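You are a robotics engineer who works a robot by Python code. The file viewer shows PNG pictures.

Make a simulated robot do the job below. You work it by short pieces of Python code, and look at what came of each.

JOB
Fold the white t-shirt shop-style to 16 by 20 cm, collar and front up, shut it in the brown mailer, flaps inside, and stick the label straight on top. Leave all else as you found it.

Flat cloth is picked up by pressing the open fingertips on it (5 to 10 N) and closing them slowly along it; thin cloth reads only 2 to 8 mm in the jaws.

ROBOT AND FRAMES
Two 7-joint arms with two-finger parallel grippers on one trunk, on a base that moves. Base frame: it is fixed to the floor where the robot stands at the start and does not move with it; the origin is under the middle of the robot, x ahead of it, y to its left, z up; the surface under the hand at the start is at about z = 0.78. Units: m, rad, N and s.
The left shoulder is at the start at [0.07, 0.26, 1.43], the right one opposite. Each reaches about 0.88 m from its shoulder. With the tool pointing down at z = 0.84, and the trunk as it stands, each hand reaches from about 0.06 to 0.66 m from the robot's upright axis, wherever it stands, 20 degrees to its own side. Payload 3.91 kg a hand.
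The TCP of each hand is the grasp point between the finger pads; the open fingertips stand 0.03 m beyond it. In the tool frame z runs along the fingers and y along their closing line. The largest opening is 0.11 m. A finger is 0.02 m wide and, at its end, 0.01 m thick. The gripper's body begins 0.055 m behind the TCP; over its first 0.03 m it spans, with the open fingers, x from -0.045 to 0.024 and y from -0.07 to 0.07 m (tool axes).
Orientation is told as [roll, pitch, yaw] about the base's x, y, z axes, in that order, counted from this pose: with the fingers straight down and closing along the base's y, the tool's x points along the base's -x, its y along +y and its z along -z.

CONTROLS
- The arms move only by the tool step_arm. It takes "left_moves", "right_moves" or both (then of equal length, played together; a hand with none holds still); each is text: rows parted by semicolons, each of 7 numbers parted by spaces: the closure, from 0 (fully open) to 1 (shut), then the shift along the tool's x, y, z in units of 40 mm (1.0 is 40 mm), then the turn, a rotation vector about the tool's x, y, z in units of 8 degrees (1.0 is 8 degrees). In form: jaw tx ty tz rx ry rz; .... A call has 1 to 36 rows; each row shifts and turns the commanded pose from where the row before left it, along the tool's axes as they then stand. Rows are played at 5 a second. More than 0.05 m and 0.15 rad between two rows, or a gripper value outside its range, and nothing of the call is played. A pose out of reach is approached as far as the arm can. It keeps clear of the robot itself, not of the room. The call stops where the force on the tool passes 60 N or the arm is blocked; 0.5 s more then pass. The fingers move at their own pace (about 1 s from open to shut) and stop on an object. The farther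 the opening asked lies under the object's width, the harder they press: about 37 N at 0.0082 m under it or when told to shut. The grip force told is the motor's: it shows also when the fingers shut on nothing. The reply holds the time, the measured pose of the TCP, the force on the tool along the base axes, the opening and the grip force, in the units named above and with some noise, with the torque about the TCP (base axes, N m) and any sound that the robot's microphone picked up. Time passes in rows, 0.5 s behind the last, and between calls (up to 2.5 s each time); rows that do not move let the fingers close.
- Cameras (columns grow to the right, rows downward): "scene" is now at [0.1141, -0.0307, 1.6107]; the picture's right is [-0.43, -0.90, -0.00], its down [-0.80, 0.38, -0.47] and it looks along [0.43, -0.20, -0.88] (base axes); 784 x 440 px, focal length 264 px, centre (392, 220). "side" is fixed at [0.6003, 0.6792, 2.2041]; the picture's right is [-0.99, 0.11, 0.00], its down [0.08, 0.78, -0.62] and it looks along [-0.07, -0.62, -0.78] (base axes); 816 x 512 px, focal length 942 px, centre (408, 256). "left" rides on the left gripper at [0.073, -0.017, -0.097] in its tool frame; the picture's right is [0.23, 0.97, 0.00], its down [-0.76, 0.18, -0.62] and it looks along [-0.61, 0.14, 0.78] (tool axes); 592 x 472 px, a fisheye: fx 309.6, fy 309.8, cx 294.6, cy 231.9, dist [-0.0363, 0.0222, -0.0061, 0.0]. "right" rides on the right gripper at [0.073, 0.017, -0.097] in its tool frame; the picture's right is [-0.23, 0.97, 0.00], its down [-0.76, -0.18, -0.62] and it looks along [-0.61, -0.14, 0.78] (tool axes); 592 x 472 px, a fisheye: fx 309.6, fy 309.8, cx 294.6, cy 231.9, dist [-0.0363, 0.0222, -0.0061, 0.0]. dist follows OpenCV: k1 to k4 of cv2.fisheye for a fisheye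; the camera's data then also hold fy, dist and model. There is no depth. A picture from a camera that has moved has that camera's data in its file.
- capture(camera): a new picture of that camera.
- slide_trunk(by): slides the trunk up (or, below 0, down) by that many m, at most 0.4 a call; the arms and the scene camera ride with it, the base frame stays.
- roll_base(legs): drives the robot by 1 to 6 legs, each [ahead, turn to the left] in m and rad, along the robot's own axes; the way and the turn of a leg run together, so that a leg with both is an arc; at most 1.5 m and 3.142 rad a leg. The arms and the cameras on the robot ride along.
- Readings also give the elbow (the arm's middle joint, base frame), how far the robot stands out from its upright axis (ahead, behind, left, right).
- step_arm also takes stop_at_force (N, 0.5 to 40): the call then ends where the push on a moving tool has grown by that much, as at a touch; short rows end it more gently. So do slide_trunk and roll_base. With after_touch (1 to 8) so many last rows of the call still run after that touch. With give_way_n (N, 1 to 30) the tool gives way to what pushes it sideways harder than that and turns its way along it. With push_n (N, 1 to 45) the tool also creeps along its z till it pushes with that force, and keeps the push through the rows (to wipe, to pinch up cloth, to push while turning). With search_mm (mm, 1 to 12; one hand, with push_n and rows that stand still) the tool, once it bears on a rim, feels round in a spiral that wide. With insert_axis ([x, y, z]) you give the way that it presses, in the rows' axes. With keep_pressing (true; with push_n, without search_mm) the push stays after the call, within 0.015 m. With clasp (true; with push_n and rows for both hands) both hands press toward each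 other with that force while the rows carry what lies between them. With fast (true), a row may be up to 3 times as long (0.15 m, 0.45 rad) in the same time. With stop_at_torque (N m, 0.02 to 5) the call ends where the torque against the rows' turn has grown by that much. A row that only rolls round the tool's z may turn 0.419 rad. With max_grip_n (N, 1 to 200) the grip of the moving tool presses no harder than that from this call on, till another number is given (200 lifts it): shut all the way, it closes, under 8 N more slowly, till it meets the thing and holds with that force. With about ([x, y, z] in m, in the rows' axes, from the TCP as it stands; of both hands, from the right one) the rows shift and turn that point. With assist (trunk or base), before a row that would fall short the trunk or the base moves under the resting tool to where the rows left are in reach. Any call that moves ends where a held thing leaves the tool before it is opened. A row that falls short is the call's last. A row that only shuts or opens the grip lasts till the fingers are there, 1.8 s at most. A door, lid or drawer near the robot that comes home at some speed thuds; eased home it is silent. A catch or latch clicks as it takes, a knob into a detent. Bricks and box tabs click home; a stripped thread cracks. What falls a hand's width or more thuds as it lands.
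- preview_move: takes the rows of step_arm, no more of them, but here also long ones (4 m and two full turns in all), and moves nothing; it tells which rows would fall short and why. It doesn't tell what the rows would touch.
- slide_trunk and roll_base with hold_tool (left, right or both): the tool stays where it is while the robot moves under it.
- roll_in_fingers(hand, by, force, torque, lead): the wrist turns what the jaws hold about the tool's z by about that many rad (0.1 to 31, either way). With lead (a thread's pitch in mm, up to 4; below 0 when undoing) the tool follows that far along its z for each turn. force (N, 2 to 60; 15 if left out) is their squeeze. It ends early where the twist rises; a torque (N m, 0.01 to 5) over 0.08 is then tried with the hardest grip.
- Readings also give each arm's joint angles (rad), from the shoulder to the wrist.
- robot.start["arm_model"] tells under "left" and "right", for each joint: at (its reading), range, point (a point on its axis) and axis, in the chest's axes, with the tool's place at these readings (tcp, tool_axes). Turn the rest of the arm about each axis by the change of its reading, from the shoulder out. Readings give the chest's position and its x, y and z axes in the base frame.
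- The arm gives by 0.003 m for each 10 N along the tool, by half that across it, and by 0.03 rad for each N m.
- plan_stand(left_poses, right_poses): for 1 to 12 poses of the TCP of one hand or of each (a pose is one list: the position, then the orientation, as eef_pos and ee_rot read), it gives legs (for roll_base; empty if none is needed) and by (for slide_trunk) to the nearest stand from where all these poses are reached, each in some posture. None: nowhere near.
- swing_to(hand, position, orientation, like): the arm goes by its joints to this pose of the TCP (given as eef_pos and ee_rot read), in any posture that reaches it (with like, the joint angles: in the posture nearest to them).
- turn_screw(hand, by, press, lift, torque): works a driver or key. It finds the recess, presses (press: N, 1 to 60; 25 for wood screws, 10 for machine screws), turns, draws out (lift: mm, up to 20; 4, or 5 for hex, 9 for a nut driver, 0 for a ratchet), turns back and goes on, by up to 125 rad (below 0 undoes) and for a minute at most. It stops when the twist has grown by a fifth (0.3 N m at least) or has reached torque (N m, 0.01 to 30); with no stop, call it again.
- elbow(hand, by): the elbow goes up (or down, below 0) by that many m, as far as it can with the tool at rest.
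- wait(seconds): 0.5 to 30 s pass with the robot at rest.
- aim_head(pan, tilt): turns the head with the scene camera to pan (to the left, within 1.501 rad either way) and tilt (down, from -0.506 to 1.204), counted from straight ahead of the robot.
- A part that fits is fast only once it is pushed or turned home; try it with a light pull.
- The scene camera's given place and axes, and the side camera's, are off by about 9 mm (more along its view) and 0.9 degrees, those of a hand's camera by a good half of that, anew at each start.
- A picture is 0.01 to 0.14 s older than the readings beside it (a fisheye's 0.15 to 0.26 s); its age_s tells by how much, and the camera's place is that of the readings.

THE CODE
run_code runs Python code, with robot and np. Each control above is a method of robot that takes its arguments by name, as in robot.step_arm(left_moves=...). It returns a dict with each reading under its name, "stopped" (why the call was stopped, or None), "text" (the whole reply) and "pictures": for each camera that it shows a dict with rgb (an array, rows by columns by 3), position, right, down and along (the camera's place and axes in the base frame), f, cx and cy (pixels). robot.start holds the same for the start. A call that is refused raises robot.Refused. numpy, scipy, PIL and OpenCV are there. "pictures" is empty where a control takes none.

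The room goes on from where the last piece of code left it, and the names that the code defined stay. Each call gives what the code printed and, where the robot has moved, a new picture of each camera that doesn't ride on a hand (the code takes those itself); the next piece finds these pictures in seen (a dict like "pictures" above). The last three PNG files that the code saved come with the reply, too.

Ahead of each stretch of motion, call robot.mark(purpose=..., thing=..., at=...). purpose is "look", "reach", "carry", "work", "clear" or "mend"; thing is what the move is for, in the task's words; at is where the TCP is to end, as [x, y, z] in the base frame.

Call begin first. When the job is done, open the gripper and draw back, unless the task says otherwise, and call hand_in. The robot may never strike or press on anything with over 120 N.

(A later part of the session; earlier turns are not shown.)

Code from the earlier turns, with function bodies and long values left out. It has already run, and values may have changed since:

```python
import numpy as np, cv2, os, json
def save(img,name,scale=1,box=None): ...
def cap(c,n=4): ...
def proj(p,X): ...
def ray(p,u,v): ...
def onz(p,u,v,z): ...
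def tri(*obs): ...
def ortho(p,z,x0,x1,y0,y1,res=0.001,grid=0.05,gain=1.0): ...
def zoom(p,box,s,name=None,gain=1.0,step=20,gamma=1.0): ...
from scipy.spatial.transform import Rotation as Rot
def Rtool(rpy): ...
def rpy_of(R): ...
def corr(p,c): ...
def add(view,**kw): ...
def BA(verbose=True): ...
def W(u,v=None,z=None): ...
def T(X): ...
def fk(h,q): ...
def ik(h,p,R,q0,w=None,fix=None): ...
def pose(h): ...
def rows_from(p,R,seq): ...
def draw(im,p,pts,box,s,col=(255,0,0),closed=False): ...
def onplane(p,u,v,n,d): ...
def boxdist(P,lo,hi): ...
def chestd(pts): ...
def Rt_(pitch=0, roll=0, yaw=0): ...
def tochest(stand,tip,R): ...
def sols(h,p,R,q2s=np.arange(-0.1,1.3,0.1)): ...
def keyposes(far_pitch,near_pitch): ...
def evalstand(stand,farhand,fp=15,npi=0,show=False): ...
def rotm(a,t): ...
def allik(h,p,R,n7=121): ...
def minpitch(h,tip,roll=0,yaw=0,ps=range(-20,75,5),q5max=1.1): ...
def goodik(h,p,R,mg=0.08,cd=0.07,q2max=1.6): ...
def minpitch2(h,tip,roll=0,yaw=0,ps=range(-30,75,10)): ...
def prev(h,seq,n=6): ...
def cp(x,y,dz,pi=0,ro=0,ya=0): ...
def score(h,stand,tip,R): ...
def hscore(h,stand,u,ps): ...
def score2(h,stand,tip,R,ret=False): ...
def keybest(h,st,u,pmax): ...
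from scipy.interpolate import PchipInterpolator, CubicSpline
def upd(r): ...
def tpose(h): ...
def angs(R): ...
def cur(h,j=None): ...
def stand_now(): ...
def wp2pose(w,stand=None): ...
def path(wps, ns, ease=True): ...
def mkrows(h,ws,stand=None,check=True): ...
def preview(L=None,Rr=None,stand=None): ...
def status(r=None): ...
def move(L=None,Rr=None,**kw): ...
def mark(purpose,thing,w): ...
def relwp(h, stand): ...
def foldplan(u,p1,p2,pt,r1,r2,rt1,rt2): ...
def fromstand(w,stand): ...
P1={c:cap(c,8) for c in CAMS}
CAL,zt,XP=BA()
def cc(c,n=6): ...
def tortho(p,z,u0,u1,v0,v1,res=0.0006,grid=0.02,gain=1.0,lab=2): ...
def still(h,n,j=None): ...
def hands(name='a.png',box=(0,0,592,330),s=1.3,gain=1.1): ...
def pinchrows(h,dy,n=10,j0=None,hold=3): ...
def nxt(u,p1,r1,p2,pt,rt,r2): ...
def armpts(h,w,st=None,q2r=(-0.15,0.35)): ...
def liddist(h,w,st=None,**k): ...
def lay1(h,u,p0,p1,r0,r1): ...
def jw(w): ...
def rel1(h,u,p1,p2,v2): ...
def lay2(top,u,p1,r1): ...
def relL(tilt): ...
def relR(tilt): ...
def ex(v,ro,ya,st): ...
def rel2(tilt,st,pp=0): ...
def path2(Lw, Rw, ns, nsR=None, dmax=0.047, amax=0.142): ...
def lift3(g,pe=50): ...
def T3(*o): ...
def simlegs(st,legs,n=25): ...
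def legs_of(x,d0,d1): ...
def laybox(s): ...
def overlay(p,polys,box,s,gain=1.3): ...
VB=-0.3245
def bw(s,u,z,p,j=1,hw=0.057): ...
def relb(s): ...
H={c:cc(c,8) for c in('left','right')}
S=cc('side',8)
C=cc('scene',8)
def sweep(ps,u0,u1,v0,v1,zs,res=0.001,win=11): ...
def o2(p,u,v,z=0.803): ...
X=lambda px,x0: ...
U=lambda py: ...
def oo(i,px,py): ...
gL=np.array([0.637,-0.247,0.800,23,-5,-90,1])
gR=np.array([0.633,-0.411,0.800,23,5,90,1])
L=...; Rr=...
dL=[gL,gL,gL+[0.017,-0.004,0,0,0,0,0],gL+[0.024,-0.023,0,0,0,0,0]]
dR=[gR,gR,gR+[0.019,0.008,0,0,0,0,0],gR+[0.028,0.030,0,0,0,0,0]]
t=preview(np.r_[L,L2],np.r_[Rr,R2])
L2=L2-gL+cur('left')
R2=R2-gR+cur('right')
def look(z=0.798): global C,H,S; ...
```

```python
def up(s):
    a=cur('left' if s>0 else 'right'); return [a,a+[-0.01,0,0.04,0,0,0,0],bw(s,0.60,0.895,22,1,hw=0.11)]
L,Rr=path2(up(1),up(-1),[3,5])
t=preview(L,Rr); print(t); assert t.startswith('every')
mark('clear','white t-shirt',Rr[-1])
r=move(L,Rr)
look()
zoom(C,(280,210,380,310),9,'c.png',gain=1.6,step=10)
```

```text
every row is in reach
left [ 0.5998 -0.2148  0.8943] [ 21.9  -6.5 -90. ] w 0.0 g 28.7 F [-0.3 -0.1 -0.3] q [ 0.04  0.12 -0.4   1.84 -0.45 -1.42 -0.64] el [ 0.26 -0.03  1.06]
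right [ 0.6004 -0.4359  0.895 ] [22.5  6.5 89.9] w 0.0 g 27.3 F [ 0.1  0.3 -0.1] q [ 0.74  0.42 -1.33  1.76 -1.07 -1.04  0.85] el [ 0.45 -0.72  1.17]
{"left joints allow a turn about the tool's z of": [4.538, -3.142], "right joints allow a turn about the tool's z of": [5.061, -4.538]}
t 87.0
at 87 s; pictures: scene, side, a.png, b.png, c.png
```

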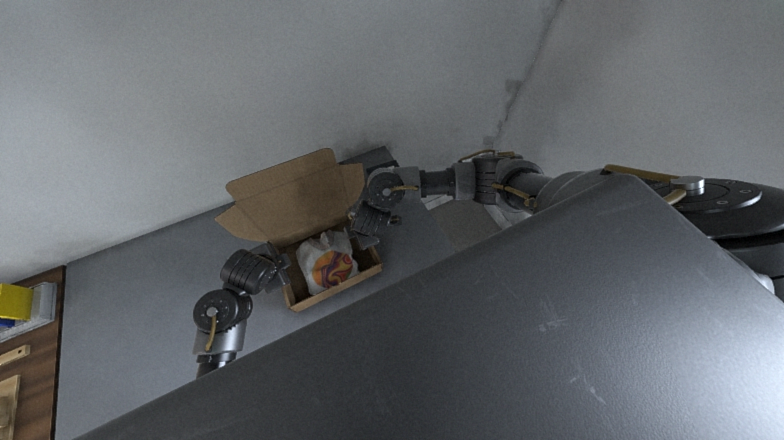

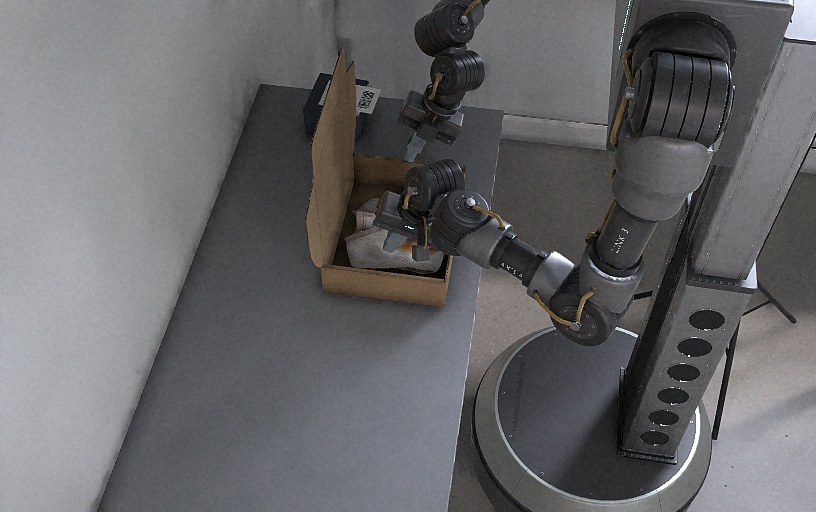

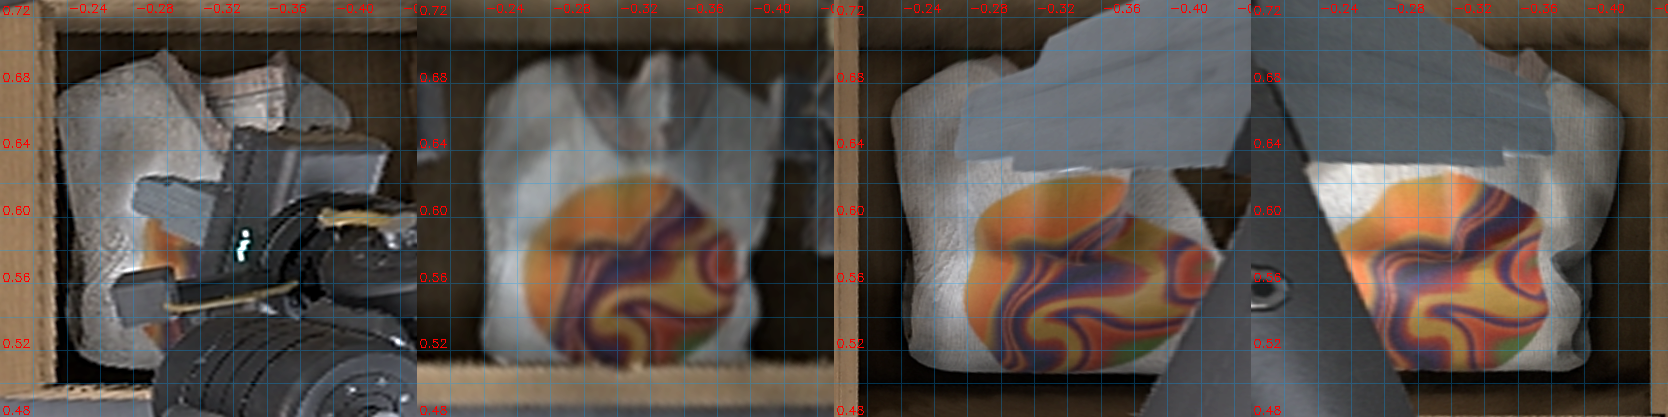

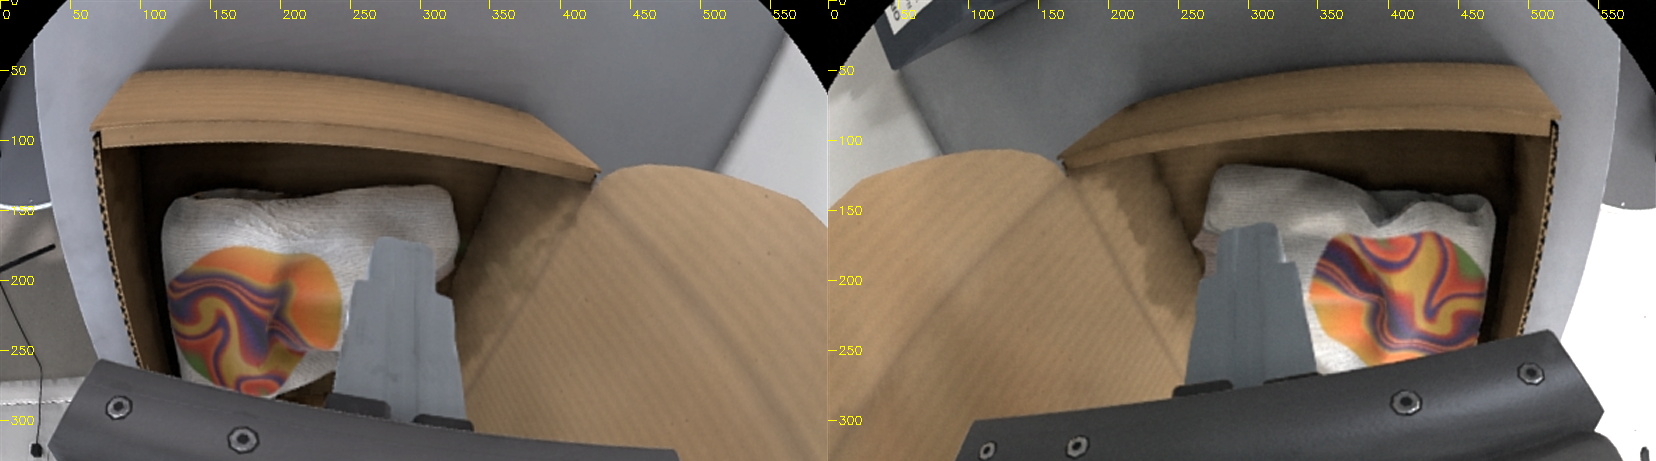

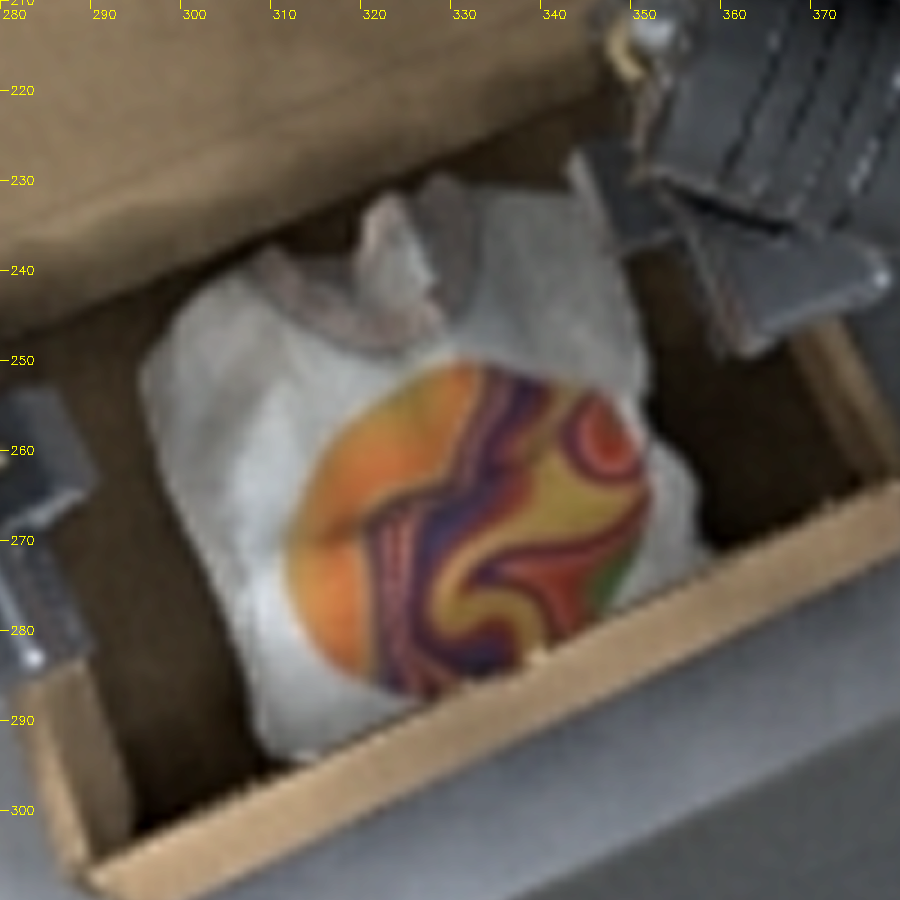

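```python
gL=np.array([0.655,-0.257,0.798,24,-5,-90,1]); gR=np.array([0.652,-0.401,0.797,24,5,90,1])
L,Rr=path2([cur('left'),(cur('left')+gL)/2+[0.008,-0.008,0,0,0,0,0],gL],[cur('right'),(cur('right')+gR)/2+[0.008,0.006,0,0,0,0,0],gR],[3,3])
dL=[gL,gL,gL+[0.003,-0.014,0,0,0,0,0]]; dR=[gR,gR,gR+[0.005,0.026,0,0,0,0,0]]
L2,R2=path2(dL,dR,[6,7])
t=preview(np.r_[L,L2],np.r_[Rr,R2]); print(t); assert t.startswith('every')
mark('mend','white t-shirt',R2[-1])
r=move(L,Rr)
L2=L2-gL+cur('left'); R2=R2-gR+cur('right')
r=move(L2,R2,push_n=7)
look(0.792)
```

```text
every row is in reach
left [ 0.6558 -0.2569  0.7979] [ 24.1  -5.4 -90.1] w 0.0 g 28.6 F [-0.3  0.  -0.1] q [ 0.3   0.16 -0.83  1.32 -0.14 -1.06 -0.56] el [ 0.35 -0.03  1.08]
right [ 0.6514 -0.4004  0.7964] [23.5  5.1 90.3] w 0.0 g 27.5 F [0.  0.3 0.1] q [ 0.74  0.25 -1.54  1.26 -0.53 -0.86  0.44] el [ 0.46 -0.65  1.16]
{"left joints allow a turn about the tool's z of": [4.363, -1.571], "right joints allow a turn about the tool's z of": [3.316, -4.363]}
t 88.7
left [ 0.6627 -0.2707  0.7918] [ 24.3  -5.3 -90.1] w 0.0 g 29.0 F [-1.5  2.1  6.6] q [ 0.33  0.12 -0.85  1.24 -0.11 -1.03 -0.56] el [ 0.36 -0.05  1.08]
right [ 0.659  -0.3739  0.7915] [23.8  4.9 90.1] w 0.0 g 27.3 F [-0.1 -1.9  4.8] q [ 0.74  0.17 -1.54  1.16 -0.52 -0.84  0.41] el [ 0.46 -0.62  1.15]
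{"left joints allow a turn about the tool's z of": [4.363, -1.396], "right joints allow a turn about the tool's z of": [2.967, -4.363]}
t 91.7
at 92 s; pictures: scene, side, a.png, b.png
```

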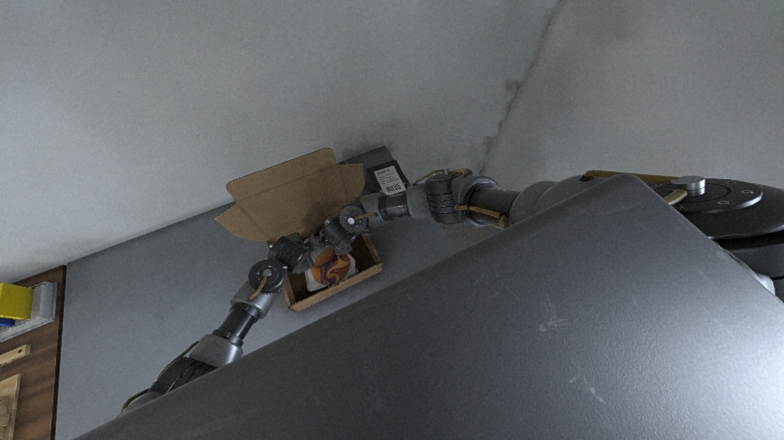

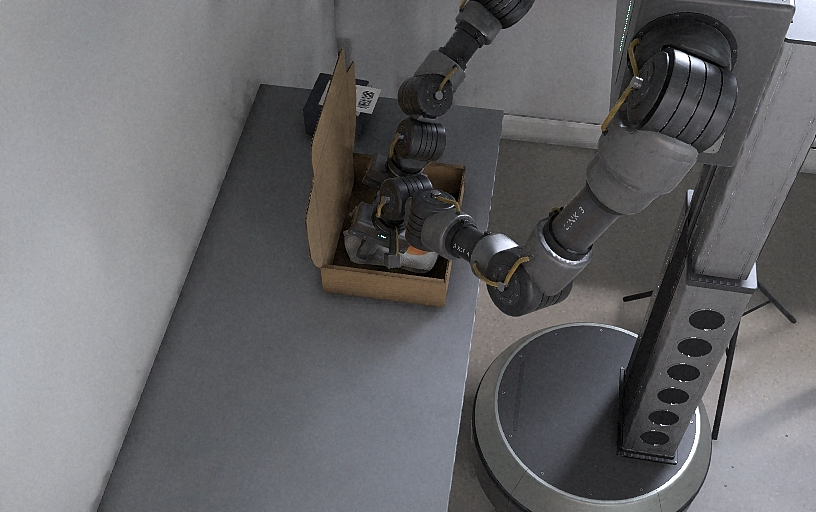

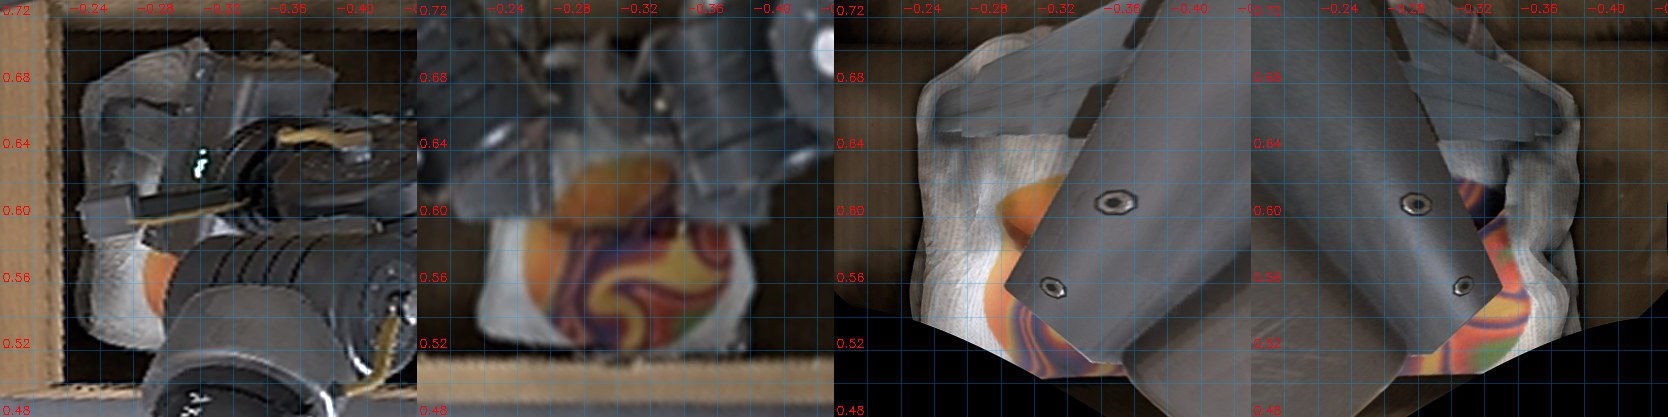

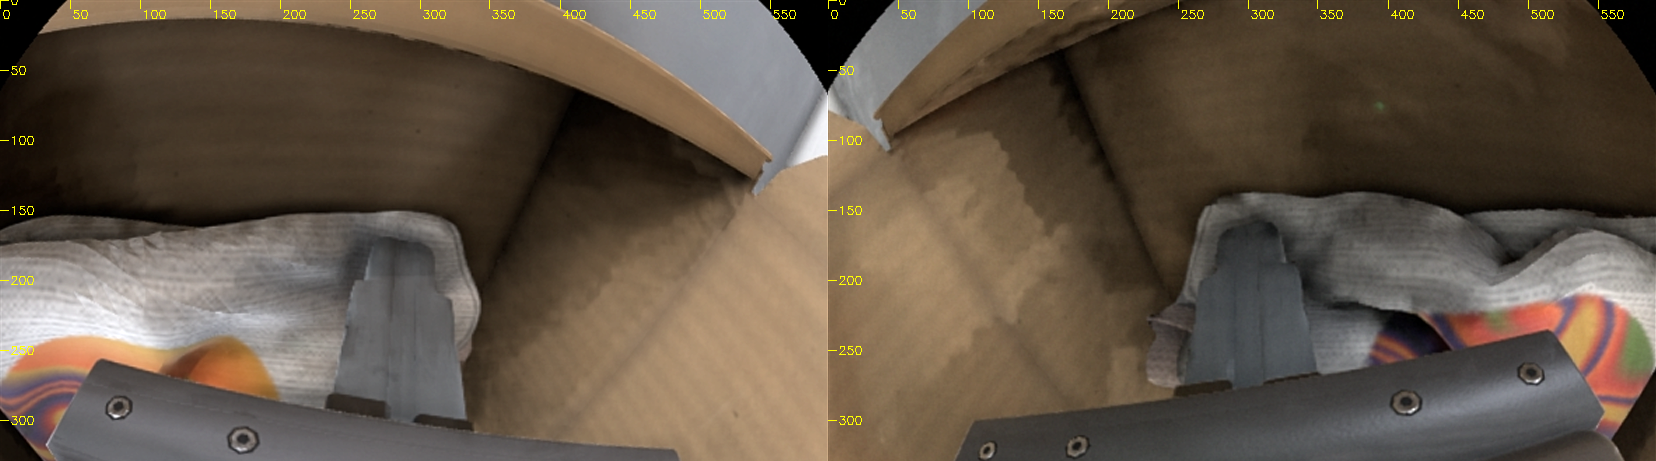

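```python
HU,HZ=0.7150,0.857; CV={1:-0.1915,-1:-0.4565}
def lidframe(phi):
    ph=np.radians(phi); return np.array([-np.sin(ph),0,np.cos(ph)]),np.array([-np.cos(ph),0,-np.sin(ph)])   # along lid, inner normal
def flapwp(s,phi,th,al,ss=0.165,f=0.028,back=0,j=1,dphi=0):
    ec,ni=lidframe(phi); ev=np.array([0,s,0.]); t=np.radians(th); a=np.radians(al)
    ef=np.cos(t)*ev+np.sin(t)*ni
    z=-np.cos(a)*ec-np.sin(a)*ef; x=-np.sin(a)*ec+np.cos(a)*ef; R=np.stack([x,np.cross(z,x),z],1)
    R=Rot.from_euler('y',-dphi,degrees=True).as_matrix()@R
    tip=np.array([HU,CV[s],HZ])+ss*ec+f*ef-back*R[:,2]
    return np.r_[tip,angs(R),j]
st=stand_now()
for al in (10,20,30,40):
    row=[]
    for phi,th in [(0,0),(10,0),(20,0),(30,0),(20,50),(30,50),(30,100),(45,98),(62,95)]:
        w=flapwp(-1,phi,th,al); p,R=tochest(st,w[:3],Rt_(*w[3:6])); Q,E,m,c=goodik('right',p,R,mg=0.03,cd=0.06)
        row.append('%d/%d:%s'%(phi,th,'-' if not len(Q) else '%.2f(q2 %.1f..%.1f)'%(m.max(),Q[:,1].min(),Q[:,1].max())))
    print(al,*row)
print(np.round(flapwp(-1,20,0,25),3),np.round(flapwp(-1,62,95,25),3))
```

```text
10 0/0:0.48(q2 0.2..0.4) 10/0:0.50(q2 -0.2..0.5) 20/0:0.54(q2 -0.2..0.6) 30/0:0.46(q2 -0.2..0.6) 20/50:0.45(q2 -0.2..0.5) 30/50:0.42(q2 -0.1..0.6) 30/100:0.43(q2 -0.2..0.5) 45/98:0.47(q2 -0.1..0.3) 62/95:0.56(q2 -0.1..0.3)
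20 0/0:0.58(q2 -0.3..0.5) 10/0:0.64(q2 0.4..0.6) 20/0:0.61(q2 -0.1..0.7) 30/0:0.48(q2 -0.1..0.8) 20/50:0.45(q2 -0.2..0.7) 30/50:0.39(q2 -0.1..0.7) 30/100:0.36(q2 -0.1..0.5) 45/98:0.49(q2 -0.1..0.3) 62/95:0.53(q2 -0.1..0.3)
30 0/0:0.67(q2 -0.3..0.6) 10/0:0.75(q2 -0.4..0.7) 20/0:0.65(q2 -0.4..0.8) 30/0:0.54(q2 -0.3..0.8) 20/50:0.44(q2 -0.2..0.8) 30/50:0.44(q2 -0.1..0.7) 30/100:0.41(q2 -0.1..0.4) 45/98:0.50(q2 -0.1..0.2) 62/95:0.46(q2 -0.2..0.2)
40 0/0:0.76(q2 -0.1..0.6) 10/0:0.80(q2 -0.2..0.7) 20/0:0.73(q2 0.5..0.8) 30/0:0.62(q2 0.4..0.9) 20/50:0.47(q2 -0.2..0.8) 30/50:0.51(q2 -0.2..0.8) 30/100:0.46(q2 -0.1..0.3) 45/98:0.48(q2 -0.1..0.2) 62/95:0.36(q2 -0.2..-0.0)
[ 0.659 -0.485  1.012 18.058 26.392 98.745  1.   ] [  0.556  -0.454   0.91   86.264 -34.419 -38.896   1.   ]
at 92 s; pictures: none, as the robot has not moved
```

```python
AL=28; JO=jw(0.045)
def topre(s):
    a=cur('left' if s>0 else 'right'); e=flapwp(s,0,0,AL,back=0.06,j=JO)
    return [a,a+[-0.012,0,0.045,0,0,0,0],[0.625,VB+s*0.115,0.96,20,-s*14,-s*90,jw(0.03)],[0.66,e[1],e[2]-0.005,10,-s*AL*0.9,-s*90,JO],e]
def flaprows(s,keys,ns,j=1,**k):
    t=np.r_[0,np.cumsum(ns)].astype(float); Y=np.array(keys,float)
    f=PchipInterpolator(np.r_[-1,t,t[-1]+1],np.r_[Y[:1],Y,Y[-1:]])
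    return np.array([flapwp(s,y[0],y[1],AL,j=j,**k) for y in f(np.arange(1,t[-1]+1))])
L,Rr=path2(topre(1),topre(-1),[3,5,5,4]); print(len(L),np.round(L[-1],3))
def rest(s): return np.r_[[flapwp(s,0,0,AL,back=b) for b in(0.03,0)],flaprows(s,[(0,0),(8,100),(62,97)],[8,6])]
print(preview(L,Rr)); print(preview(np.r_[L,rest(1)],np.r_[Rr,rest(-1)]))
```

```text
17 [  0.715  -0.135   1.075   0.    -28.    -90.      0.591]
left hand would fall short: row 11, 12, 13, 14, 15, 16, 17 (row 11: joint 6 at its end (1 is at the shoulder); short by 0.006 m and 0.017 rad; another posture of the arm reaches the last pose; with assist the robot looks for a place from which the rows are in reach)
left hand would fall short: row 11, 12, 13, 14, 15, 16, 17, 18, 19, 20, 21, 31, 32, 33 (row 11: joint 6 at its end (1 is at the shoulder); short by 0.006 m and 0.017 rad; another posture of the arm reaches the last pose; with assist the robot looks for a place from which the rows are in reach)
right hand would fall short: row 26, 27, 28, 29, 30, 31, 32, 33 (row 26: joint 5, 7 at its end (1 is at the shoulder); short by 0.006 m and 0.105 rad; another posture of the arm reaches the last pose; with assist the robot looks for a place from which the rows are in reach)
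at 92 s; pictures: scene, side
```

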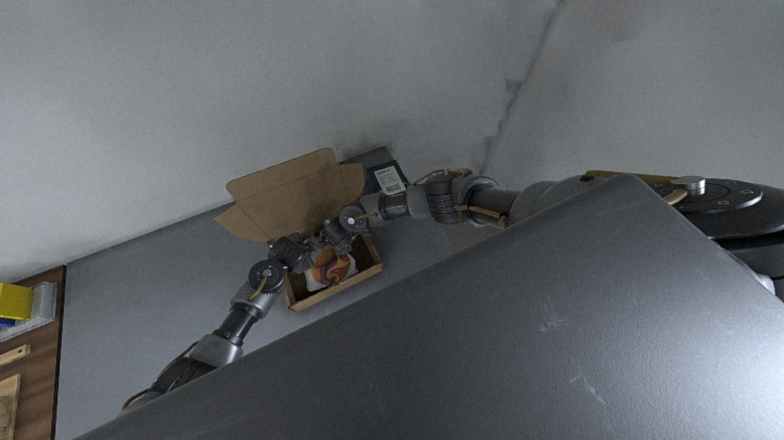

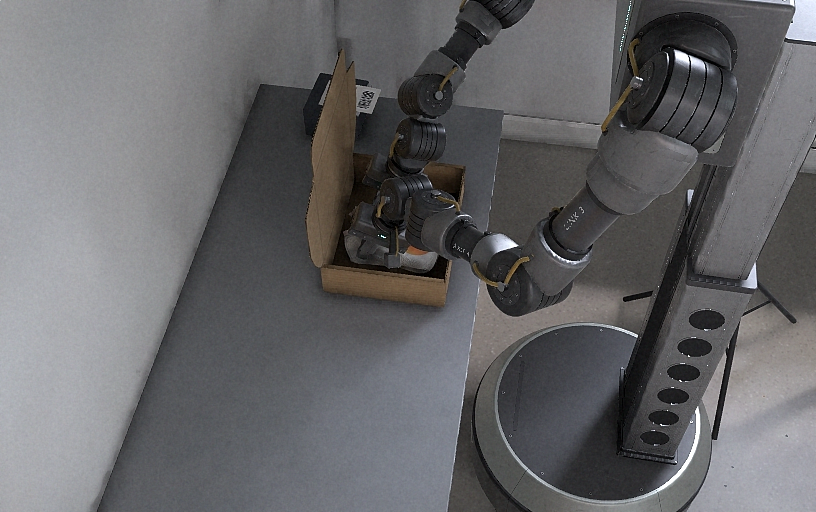

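```python
def fams(h,w,mg=0.03):
    p,R=tochest(stand_now(),w[:3],Rt_(*w[3:6])); Q,E,m,c=goodik(h,p,R,mg=mg,cd=0.06)
    if not len(Q): return '-'
    o=np.argsort(Q[:,6]); Q=Q[o]; cut=np.nonzero(np.abs(np.diff(Q,axis=0)).max(1)>0.7)[0]+1
    return ' | '.join('%s..%s'%(np.round(g[0],1).tolist(),np.round(g[-1],1).tolist()) for g in np.split(Q,cut))
for al in (28,45):
  for phi,th in [(0,0),(8,50),(8,100),(35,97),(62,97)]:
    print(al,phi,th,fams('right',flapwp(-1,phi,th,al)))
```

```text
28 0 0 [1.0, 0.5, -1.0, 1.2, -1.4, -0.1, 0.6]..[1.7, 0.4, -2.5, 1.5, -0.2, 0.4, 1.2] | [1.7, -0.2, 2.5, 1.3, 1.2, 0.1, 2.1]..[1.5, -0.4, 2.1, 1.2, 1.4, -0.1, 2.2]
28 8 50 [0.3, -0.1, -0.3, 1.9, 1.3, -1.7, -1.6]..[0.2, -0.1, -0.3, 1.9, 1.1, -1.7, -1.5] | [0.6, 0.4, -0.6, 1.9, -1.4, -0.9, 1.5]..[1.7, 0.4, -2.5, 2.0, -0.2, -0.6, 2.1]
28 8 100 [1.5, 0.1, -2.1, 1.9, -1.4, -0.9, -2.7]..[1.7, -0.1, -2.4, 1.9, -1.0, -0.7, -2.6] | [0.8, 0.3, -1.7, 1.9, 1.3, -1.8, 0.5]..[0.3, -0.0, -0.3, 1.9, -1.4, -1.8, 1.8]
28 35 97 [-0.3, -0.1, -0.6, 2.0, 0.7, -0.5, -0.2]..[0.1, 0.2, -1.2, 1.9, 1.3, -0.7, -0.0] | [1.2, 0.2, -2.5, 2.0, -0.1, -1.8, 2.7]..[1.0, 0.3, -2.0, 2.0, -0.9, -1.9, 3.0]
28 62 97 [-0.4, -0.2, -0.3, 1.4, 0.3, 0.5, 0.0]..[-0.0, 0.2, -1.3, 1.2, 1.4, 0.1, 0.6]
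45 0 0 [0.9, 0.5, -0.8, 1.1, -1.4, 0.0, 0.3]..[1.6, 0.5, -2.5, 1.4, 0.1, 0.6, 1.2] | [1.5, -0.1, 2.5, 1.1, 1.4, 0.0, 2.1]..[1.5, -0.1, 2.5, 1.1, 1.4, 0.0, 2.1]
45 8 50 [0.2, -0.1, 0.3, 1.9, -1.4, -1.0, 0.5]..[1.4, 0.6, -2.4, 2.0, 0.3, -0.7, 1.4]
45 8 100 [0.1, -0.1, -0.8, 1.9, 1.4, -0.9, -0.5]..[0.1, -0.1, -0.8, 1.9, 1.4, -0.9, -0.5] | [1.3, 0.2, -2.5, 1.9, 1.4, -1.7, 1.2]..[0.6, 0.3, -1.1, 1.9, -1.4, -1.7, 2.6]
45 35 97 [-0.4, -0.1, -0.4, 1.8, 0.5, 0.0, -0.1]..[0.1, 0.2, -1.4, 1.7, 1.4, -0.3, 0.2]
45 62 97 -
at 92 s; pictures: none, as the robot has not moved
```

```python
def planeview(p,o,e1,e2,r1,r2,res=0.0005,gain=1.5,grid=0.02):
    a=np.arange(r1[0],r1[1],res); b=np.arange(r2[1],r2[0],-res); A,B=np.meshgrid(a,b)
    X=W(np.array(o)+A[...,None]*np.array(e1)+B[...,None]*np.array(e2)); uv=proj(p,X).astype(np.float32)
    im=np.clip(cv2.remap(p['rgb'],uv[...,0],uv[...,1],cv2.INTER_CUBIC).astype(np.float32)*gain,0,255).astype(np.uint8); ov=im.copy()
    ga=np.arange(np.ceil(r1[0]/grid),r1[1]/grid)*grid; gb=np.arange(np.ceil(r2[0]/grid),r2[1]/grid)*grid
    for g in ga: c=int(round((g-r1[0])/res)); cv2.line(ov,(c,0),(c,im.shape[0]),(0,160,255),1)
    for g in gb: c=int(round((r2[1]-g)/res)); cv2.line(ov,(0,c),(im.shape[1],c),(0,160,255),1)
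    im=cv2.addWeighted(ov,0.3,im,0.7,0)
    for g in ga[::2]: cv2.putText(im,'%.2f'%g,(int((g-r1[0])/res)+2,12),0,0.4,(255,0,0),1)
    for g in gb[::2]: cv2.putText(im,'%.2f'%g,(2,int((r2[1]-g)/res)-2),0,0.4,(255,0,0),1)
    return im
save(planeview(corr(P1['scene'],CAL['scene']),[0.7135,VB,HZ],[0,-1,0],[0,0,1],(-0.22,0.22),(-0.03,0.30)),'a.png')
short=lambda t:t.replace('with assist the robot looks for a place from which the rows are in reach','').replace('another posture of the arm reaches the last pose','AP').replace(' (1 is at the shoulder)','').replace(' hand would fall short','').replace('\n',' // ')
def topre(s,p0):
    a=cur('left' if s>0 else 'right'); e=flapwp(s,0,0,AL,back=0.05,j=JO,dphi=p0,f=FG,ss=SG)
    return [a,a+[-0.012,0,0.045,0,0,0,0],[0.625,VB+s*0.115,0.96,25,-s*8,-s*90,jw(0.03)],[0.665,e[1],e[2]-0.005,p0+5,e[4],e[5],JO],e]
FG,SG=0.036,0.168
for AL,p0,p1 in [(10,15,12),(10,22,12),(15,22,12),(15,30,12),(20,25,12),(5,22,12)]:
    L,Rr=path2(topre(1,p0),topre(-1,p0),[2,4,4,3])
    rest=lambda s:np.r_[[flapwp(s,p0/2,0,AL,back=0.0,dphi=p0/2,f=FG,ss=SG)],flaprows(s,[(p0,0),(p1,100),(62,97)],[9,7],f=FG,ss=SG)]
    print(AL,p0,p1,len(L),short(preview(np.r_[L,rest(1)],np.r_[Rr,rest(-1)])))
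```

```text
10 15 12 13 left: row 12, 13, 19, 20, 21, 22, 23, 24, 25, 30 (row 12: joint 6 at its end; short by 0.008 m and 0.017 rad; AP; ) // right: row 22, 23, 24, 25, 26, 27, 28, 29, 30 (row 22: joint 5, 7 at its end; short by 0.007 m and 0.157 rad; AP; )
10 22 12 13 left: row 30 (row 30: joint 3, 6, 7 at its end; short by 0.011 m and 0.052 rad; AP; ) // right: row 22, 23, 24, 25, 26, 27, 28, 29, 30 (row 22: joint 5, 7 at its end; short by 0.008 m and 0.175 rad; AP; )
15 22 12 13 left: row 29, 30 (row 29: joint 3, 6, 7 at its end; short by 0.01 m and 0.052 rad; AP; ) // right: row 22, 23, 24, 25, 26, 27, 28, 29, 30 (row 22: joint 5, 7 at its end; short by 0.009 m and 0.192 rad; AP; )
15 30 12 13 left: row 29, 30 (row 29: joint 3, 6, 7 at its end; short by 0.01 m and 0.052 rad; AP; ) // right: row 21, 22, 23, 24, 25, 26, 27, 28, 29, 30 (row 21: joint 5, 7 at its end; short by 0.003 m and 0.07 rad; AP; )
20 25 12 13 left: row 28, 29, 30 (row 28: joint 3, 6 at its end; short by 0.004 m and 0.017 rad; AP; ) // right: row 21, 22, 23, 24, 25, 26, 27, 29, 30 (row 21: joint 5, 7 at its end; short by 0.004 m and 0.07 rad; AP; )
5 22 12 13 left: row 19, 20, 21, 22, 23, 24, 25, 26, 30 (row 19: the arm would meet the robot's body; short by 0.009 m and 0.314 rad; AP; ) // right: row 22, 23, 24, 25, 26, 27, 28, 29, 30 (row 22: joint 5, 7 at its end; short by 0.005 m and 0.105 rad; AP; )
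at 92 s; pictures: scene, side, a.png
```

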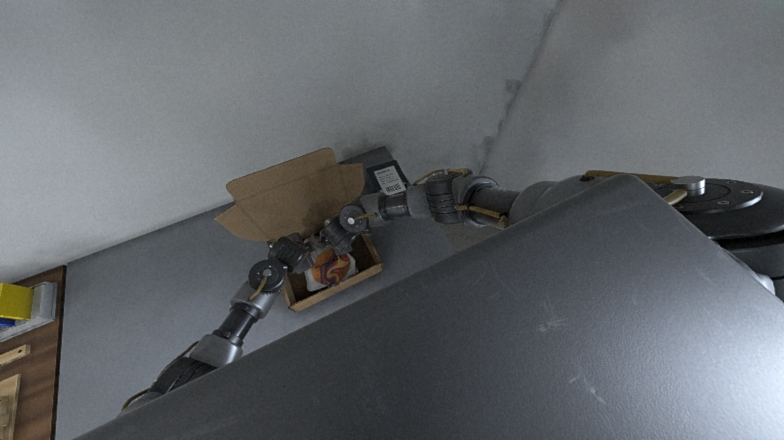

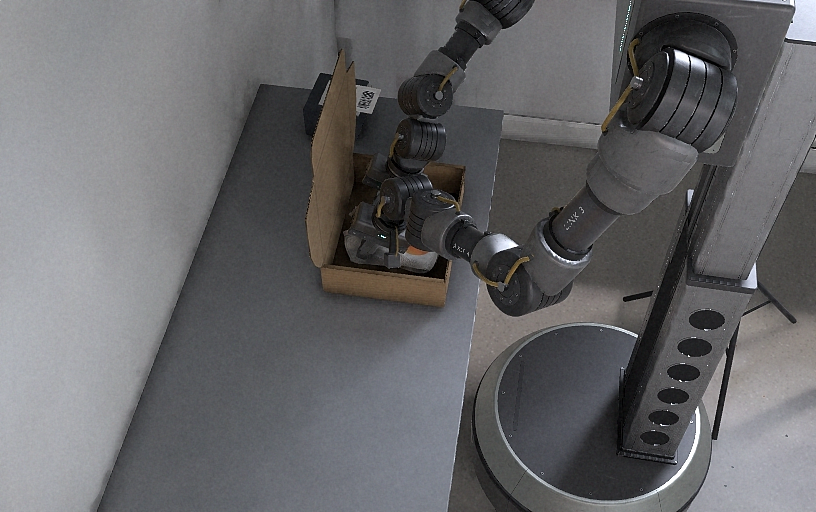

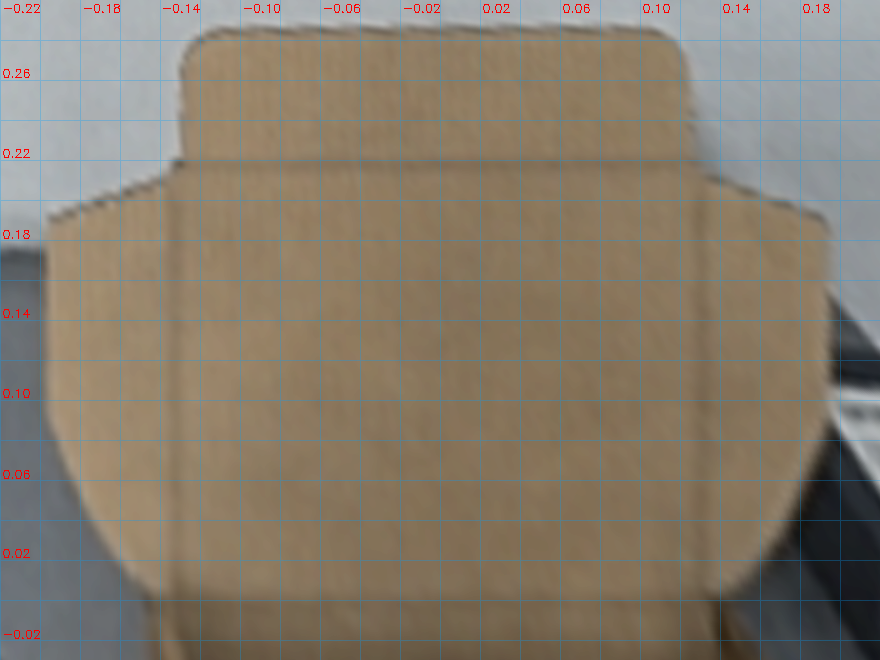

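```python
for AL,p0,keys in [(10,22,[(22,0),(20,75),(32,96),(55,96)]),(10,22,[(22,0),(20,75),(32,96),(65,96)]),(10,25,[(25,0),(25,75),(35,96),(68,96)]),(14,22,[(22,0),(20,75),(32,96),(58,96)]),(14,25,[(25,0),(25,75),(35,96),(65,96)]),(8,28,[(28,0),(25,75),(35,96),(68,96)]),(12,18,[(18,0),(18,75),(32,96),(65,96)])]:
    L,_=path2(topre(1,p0),None,[2,4,4,3])
    rest=lambda s:np.r_[[flapwp(s,p0/2,0,AL,back=0.0,dphi=p0/2,f=FG,ss=SG)],flaprows(s,keys,[9,4,6],f=FG,ss=SG)]
    print(AL,p0,keys[-1],len(L),short(preview(np.r_[L,rest(1)],None)))
AL=10
for phi,th in [(22,0),(20,75),(32,96),(55,96),(68,96)]: print(phi,th,fams('left',flapwp(1,phi,th,10,f=FG,ss=SG)))
```

```text
10 22 (55, 96) 13 every row is in reach
10 22 (65, 96) 13 left: row 32, 33 (row 32: joint 3, 7 at its end; short by 0.016 m and 0.07 rad; AP; )
10 25 (68, 96) 13 left: row 31, 32, 33 (row 31: joint 3, 7 at its end; short by 0.008 m and 0.035 rad; AP; )
14 22 (58, 96) 13 left: row 33 (row 33: joint 3, 6, 7 at its end; short by 0.005 m and 0.017 rad; AP; )
14 25 (65, 96) 13 left: row 31, 32, 33 (row 31: joint 3, 6, 7 at its end; short by 0.008 m and 0.035 rad; AP; )
8 28 (68, 96) 13 left: row 31, 32, 33 (row 31: joint 3, 7 at its end; short by 0.005 m and 0.017 rad; AP; )
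12 18 (65, 96) 13 left: row 32, 33 (row 32: joint 3, 6, 7 at its end; short by 0.018 m and 0.087 rad; AP; )
22 0 [0.4, 0.3, -0.7, 2.0, 1.3, -1.9, -2.0]..[0.1, -0.2, 0.0, 2.0, -0.0, -1.8, -1.6] | [0.9, 0.6, -1.1, 2.0, -1.4, -0.8, 1.0]..[1.7, 0.4, -2.5, 2.0, -0.5, -0.5, 1.4]
20 75 [0.5, 0.4, -1.3, 2.1, 1.2, -1.7, -0.1]..[0.1, -0.1, 0.0, 2.1, -1.0, -1.7, 0.7] | [1.2, 0.4, -1.8, 2.1, -1.4, -0.9, 3.0]..[1.2, 0.4, -1.8, 2.1, -1.4, -0.9, 3.0]
32 96 [-0.0, -0.1, -0.7, 2.1, 1.4, -1.0, -0.8]..[-0.0, -0.1, -0.7, 2.1, 1.4, -1.0, -0.8] | [1.2, 0.3, -2.5, 2.1, 1.2, -1.6, 1.3]..[0.4, 0.4, -0.8, 2.1, -1.3, -1.6, 2.3]
55 96 [-0.5, -0.1, -0.3, 1.9, 0.4, -0.2, -0.1]..[-0.0, 0.3, -1.3, 1.8, 1.3, -0.5, 0.2]
68 96 [-0.5, -0.2, -0.3, 1.6, 0.3, 0.2, -0.0]..[0.0, 0.3, -1.5, 1.4, 1.4, -0.2, 0.6]
at 92 s; pictures: scene, side
```

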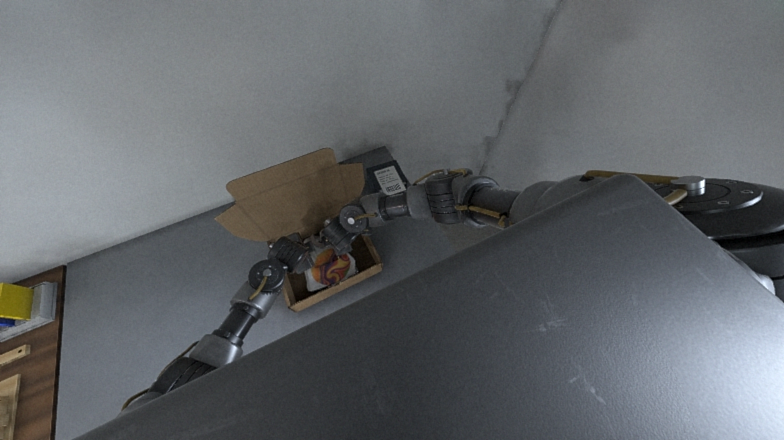

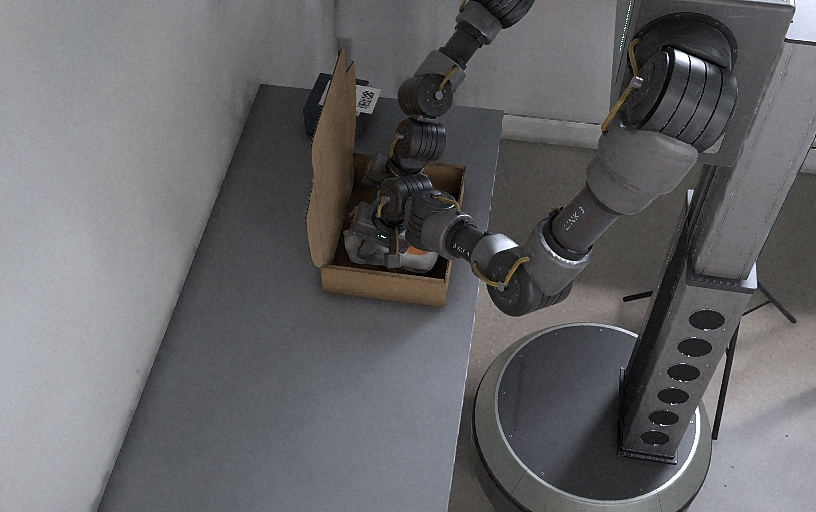

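```python
def lowfam(h,w,zs,ub=None):
    st=list(stand_now()); st[3]=zs
    if ub: st[0]=ub
    p,R=tochest(st,w[:3],Rt_(*w[3:6])); Q,E,m,c=goodik(h,p,R,mg=0.03,cd=0.062)
    k=(Q[:,0]<0.9)&(np.abs(Q[:,2])<1.5)&(Q[:,1]<0.7) if len(Q) else []
    if not np.any(k): return '   -   '
    i=np.argmin(np.abs(Q[k][:,4])+np.abs(Q[k][:,5])*0.5); return '%4.1f/%4.1f'%(Q[k][i,4],Q[k][i,5])
KK=[(0,35),(0,70),(5,100),(5,115),(20,100),(35,97),(50,95)]; print(KK)
for zs in (1.43,1.33,1.23):
    for al in (35,50,65):
        print(zs,al,*[lowfam('left',flapwp(1,a,b,al,ss=0.16,f=0.032),zs) for a,b in KK],sep='  ')
def tuckwp(phi,tt,v=VB,d=0.03,back=0,j=1,dth=0,flip=False):
    ec,ni=lidframe(phi); et,nt=lidframe(phi+tt); ez,nz=lidframe(phi+tt+dth)
    tip=np.array([HU,v,HZ])+0.2185*ec+d*et+back*ez
    return np.r_[tip,phi+tt+dth,0,(-90 if v>VB else 90),j]
for zs in (1.43,1.33,1.23):
    print('tuck',zs,*[lowfam('right',tuckwp(a,b,VB-0.06),zs) for a,b in[(0,45),(0,80),(0,115),(35,0),(35,40),(35,75),(50,0),(50,55)]],sep='  ')
    print('label',zs,*[lowfam('right',np.r_[0.715,-0.624,0.852,p,0,ya,1],zs) for ya in(90,-90) for p in(60,70,80)],sep='  ')
    print('top',zs,*[lowfam('left',np.r_[u,VB+0.05,z,p,0,0,1],zs) for u,z,p in[(0.72,1.06,50),(0.62,1.0,40),(0.56,0.92,30),(0.54,0.86,20),(0.62,0.86,20)]],sep='  ')
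```

```text
[(0, 35), (0, 70), (5, 100), (5, 115), (20, 100), (35, 97), (50, 95)]
1.43  35  -1.1/-0.5   0.2/-1.5  -0.0/-1.6   0.0/-1.8   1.1/-0.8   0.5/-0.3   0.4/ 0.3
1.43  50  -0.9/-0.3  -0.2/-1.0   1.2/-0.8  -0.4/-1.9   0.8/-0.3   0.5/ 0.2   0.4/ 0.7
1.43  65  -0.7/-0.1  -0.0/-0.7   0.9/-0.4     -      0.7/ 0.1   0.5/ 0.6  -1.4/ 1.2
1.33  35     -      0.0/-1.9  -0.1/-1.9     -     -0.5/-1.9   1.4/-0.5   0.5/ 0.0
1.33  50  -1.3/-0.4   0.8/-1.6  -0.3/-1.8     -        -      0.7/-0.1   0.3/ 0.4
1.33  65  -1.0/-0.2   0.0/-1.0     -        -      0.8/-0.2   0.5/ 0.3   0.4/ 0.8
1.23  35     -        -        -        -        -        -      1.4/-0.3
1.23  50     -      0.6/-1.9     -        -        -      1.1/-0.3   0.7/ 0.1
1.23  65  -1.3/-0.3   1.0/-1.5     -        -        -      0.7/ 0.0   0.3/ 0.5
tuck  1.43  -0.0/-1.7   0.8/-0.4   0.7/ 0.6  -0.2/-1.9   0.8/-0.2   0.5/ 0.7     -      0.6/ 0.7
label  1.43   0.0/-0.3   0.0/-0.0  -0.0/ 0.3  -0.0/-0.3  -0.0/-0.0   0.0/ 0.3
top  1.43   0.0/-1.5   0.0/-1.7   0.0/-1.6  -0.0/-1.5  -0.0/-1.4
tuck  1.33   0.1/-2.0   1.2/-0.6   0.6/ 0.4     -        -      0.4/ 0.5     -      0.4/ 0.5
label  1.33  -0.0/-0.6  -0.0/-0.4   0.0/-0.1  -0.0/-0.6  -0.0/-0.4  -0.0/-0.1
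top  1.33   0.0/-1.8  -0.2/-1.9  -0.0/-1.9   0.0/-1.8   0.0/-1.7
tuck  1.23     -        -      0.7/ 0.1     -        -      0.9/ 0.2     -      1.0/ 0.2
label  1.23  -0.0/-1.0   0.0/-0.7  -0.0/-0.4  -0.0/-1.0   0.0/-0.7  -0.0/-0.4
top  1.23     -        -        -        -        -
at 92 s; pictures: none, as the robot has not moved
```

```python
from scipy.spatial.transform import RotationSpline
def flapfork(s,phi,th,thtool,al,ss,f,back=0,j=1):
    a=flapwp(s,phi,th,al,ss=ss,f=f); b=flapwp(s,phi,thtool,al,ss=ss,f=f); R=Rt_(*b[3:6])
    return np.r_[a[:3]-back*R[:,2],b[3:6],j]
def pathR(Lw,Rw,ns,dmax=0.047,amax=0.142):
    # like path2, but the turn is interpolated as a rotation vector (safe near level hands)
    t=np.r_[0,np.cumsum(ns)].astype(float); Tn=t[-1]; fs=[]
    for wps in(Lw,Rw):
        if wps is None: fs.append(None); continue
        Y=np.array(wps,float); Rs=Rot.from_matrix([Rt_(*w[3:6]) for w in Y]); Rm=Rs.mean()
        Y[:,3:6]=(Rs*Rm.inv()).as_rotvec()
        g=PchipInterpolator(np.r_[-1,t,Tn+1],np.r_[Y[:1],Y,Y[-1:]])
        def f(ts,g=g,Rm=Rm):
            y=g(ts); y[:,3:6]=[angs(m) for m in (Rot.from_rotvec(y[:,3:6])*Rm).as_matrix()]; return y
        fs.append(f)
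    tt=np.linspace(0,Tn,int(Tn*8)+1); ds=np.diff(tt)
    for f in fs:
        if f is None: continue
        Ps=[wp2pose(w) for w in f(tt)]
        d=np.array([np.linalg.norm(b[0]-a[0]) for a,b in zip(Ps,Ps[1:])]); an=np.array([Rot.from_matrix(a[1].T@b[1]).magnitude() for a,b in zip(Ps,Ps[1:])])
        ds=np.maximum(ds,np.maximum(d/dmax,an/amax))
    s=np.r_[0,np.cumsum(ds)]; N=int(np.ceil(s[-1]-1e-6)); ts=np.interp(np.linspace(0,s[-1],N+1)[1:],s,tt)
    return [None if f is None else f(ts) for f in fs]
SG,FG=0.145,0.03; JO=jw(0.06)
def topre(s,al,t0):
    a=cur('left' if s>0 else 'right'); e=flapfork(s,0,0,t0,al,SG,FG+0.004,back=0.06,j=JO)
    m=e.copy(); m[:3]=[0.635,VB+s*0.125,0.95]; m[3:6]=(a[3:6]*0.45+e[3:6]*0.55); m[6]=jw(0.04)
    return [a,a+[-0.012,0,0.045,0,0,0,0],m,e]
for al,t0,pe in [(60,35,38),(60,45,38),(65,40,35),(55,45,42),(68,45,30)]:
    L,Rr=pathR(topre(1,al,t0),topre(-1,al,t0),[2,4,4])
    rest=lambda s:np.array([flapfork(s,0,0,t0,al,SG,FG+0.004,0.0),flapwp(s,0,t0,al,SG,FG)]+[flapwp(s,a,b,al,SG,FG) for a,b in zip(np.linspace(2,18,9),np.linspace(t0+6,97,9))]+[flapwp(s,a,97,al,SG,FG) for a in np.linspace(22,pe,4)])
    print(al,t0,pe,len(L),short(preview(np.r_[L,rest(1)],np.r_[Rr,rest(-1)])))
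print(np.round(topre(1,60,40),2))
```

```text
60 35 38 11 every row is in reach
60 45 38 12 every row is in reach
65 40 35 12 every row is in reach
55 45 42 11 every row is in reach
68 45 30 12 every row is in reach
[[  0.66  -0.27   0.79  24.29  -5.31 -90.09   1.  ]
 [  0.65  -0.27   0.84  24.29  -5.31 -90.09   1.  ]
 [  0.64  -0.2    0.95  29.53 -31.54 -77.52   0.64]
 [  0.68  -0.12   1.03  33.83 -53.   -67.24   0.45]]
at 92 s; pictures: scene, side
```

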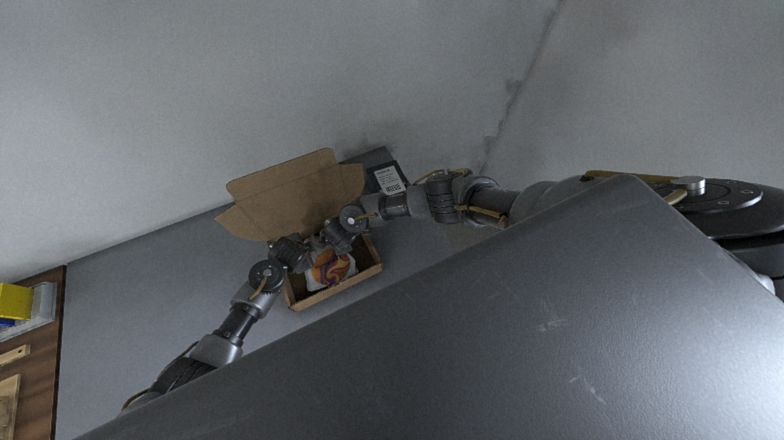

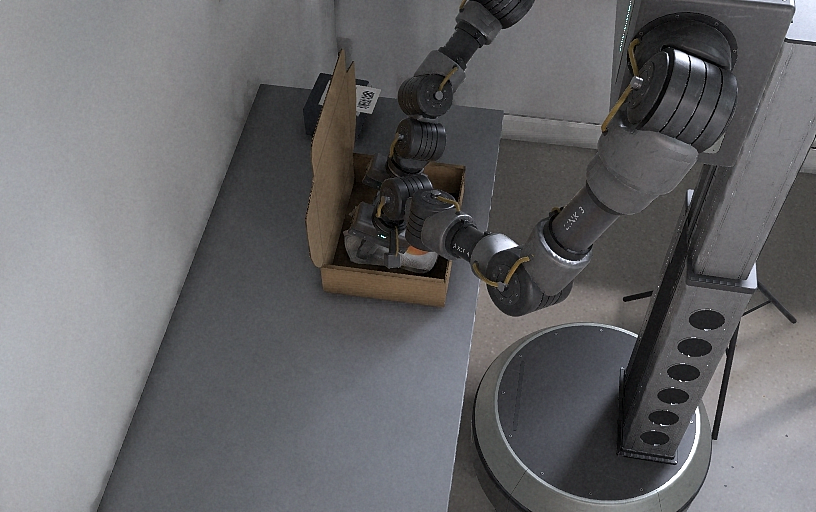

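```python
AL,T0=60,35
L,Rr=pathR(topre(1,AL,T0),topre(-1,AL,T0),[3,5,5])
t=preview(L,Rr); print(t); assert t.startswith('every')
mark('reach','brown mailer',Rr[-1])
r=move(L,Rr)
H={c:cc(c,8) for c in('left','right')}; S=cc('side',10); C=cc('scene',12)
save(np.hstack([tortho(p,0.795,0.48,0.73,-0.45,-0.20,res=0.0006,gain=g) for p,g in((S,1.4),(C,1.4),(H['left'],1.6),(H['right'],1.6))]),'a.png')
save(np.hstack([zoom(H[c],(0,0,592,330),1.4,gain=1.4,step=50) for c in('left','right')]),'b.png')
save(np.hstack([zoom(S,(330,170,460,290),6,gain=1.5),zoom(C,(280,210,380,300),8,gain=1.6,step=10)]),'c.png')
```

```text
every row is in reach
left [ 0.6852 -0.1175  1.0298] [ 29.8 -54.6 -70.6] w 0.059 g 0.0 F [-0.6 -0.2 -0.2] q [ 0.21  0.43  0.09  1.72 -1.28 -0.3   0.57] el [0.32 0.09 1.1 ]
right [ 0.6864 -0.5323  1.0291] [29.5 54.7 70.8] w 0.0594 g 0.0 F [-0.   0.5 -0.3] q [ 0.58  0.92 -0.99  1.77 -0.45 -0.03  0.9 ] el [ 0.35 -0.87  1.23]
{"left joints allow a turn about the tool's z of": [3.84, -2.443], "right joints allow a turn about the tool's z of": [2.269, -4.014]}
t 95.8
at 96 s; pictures: scene, side, a.png, b.png, c.png
```

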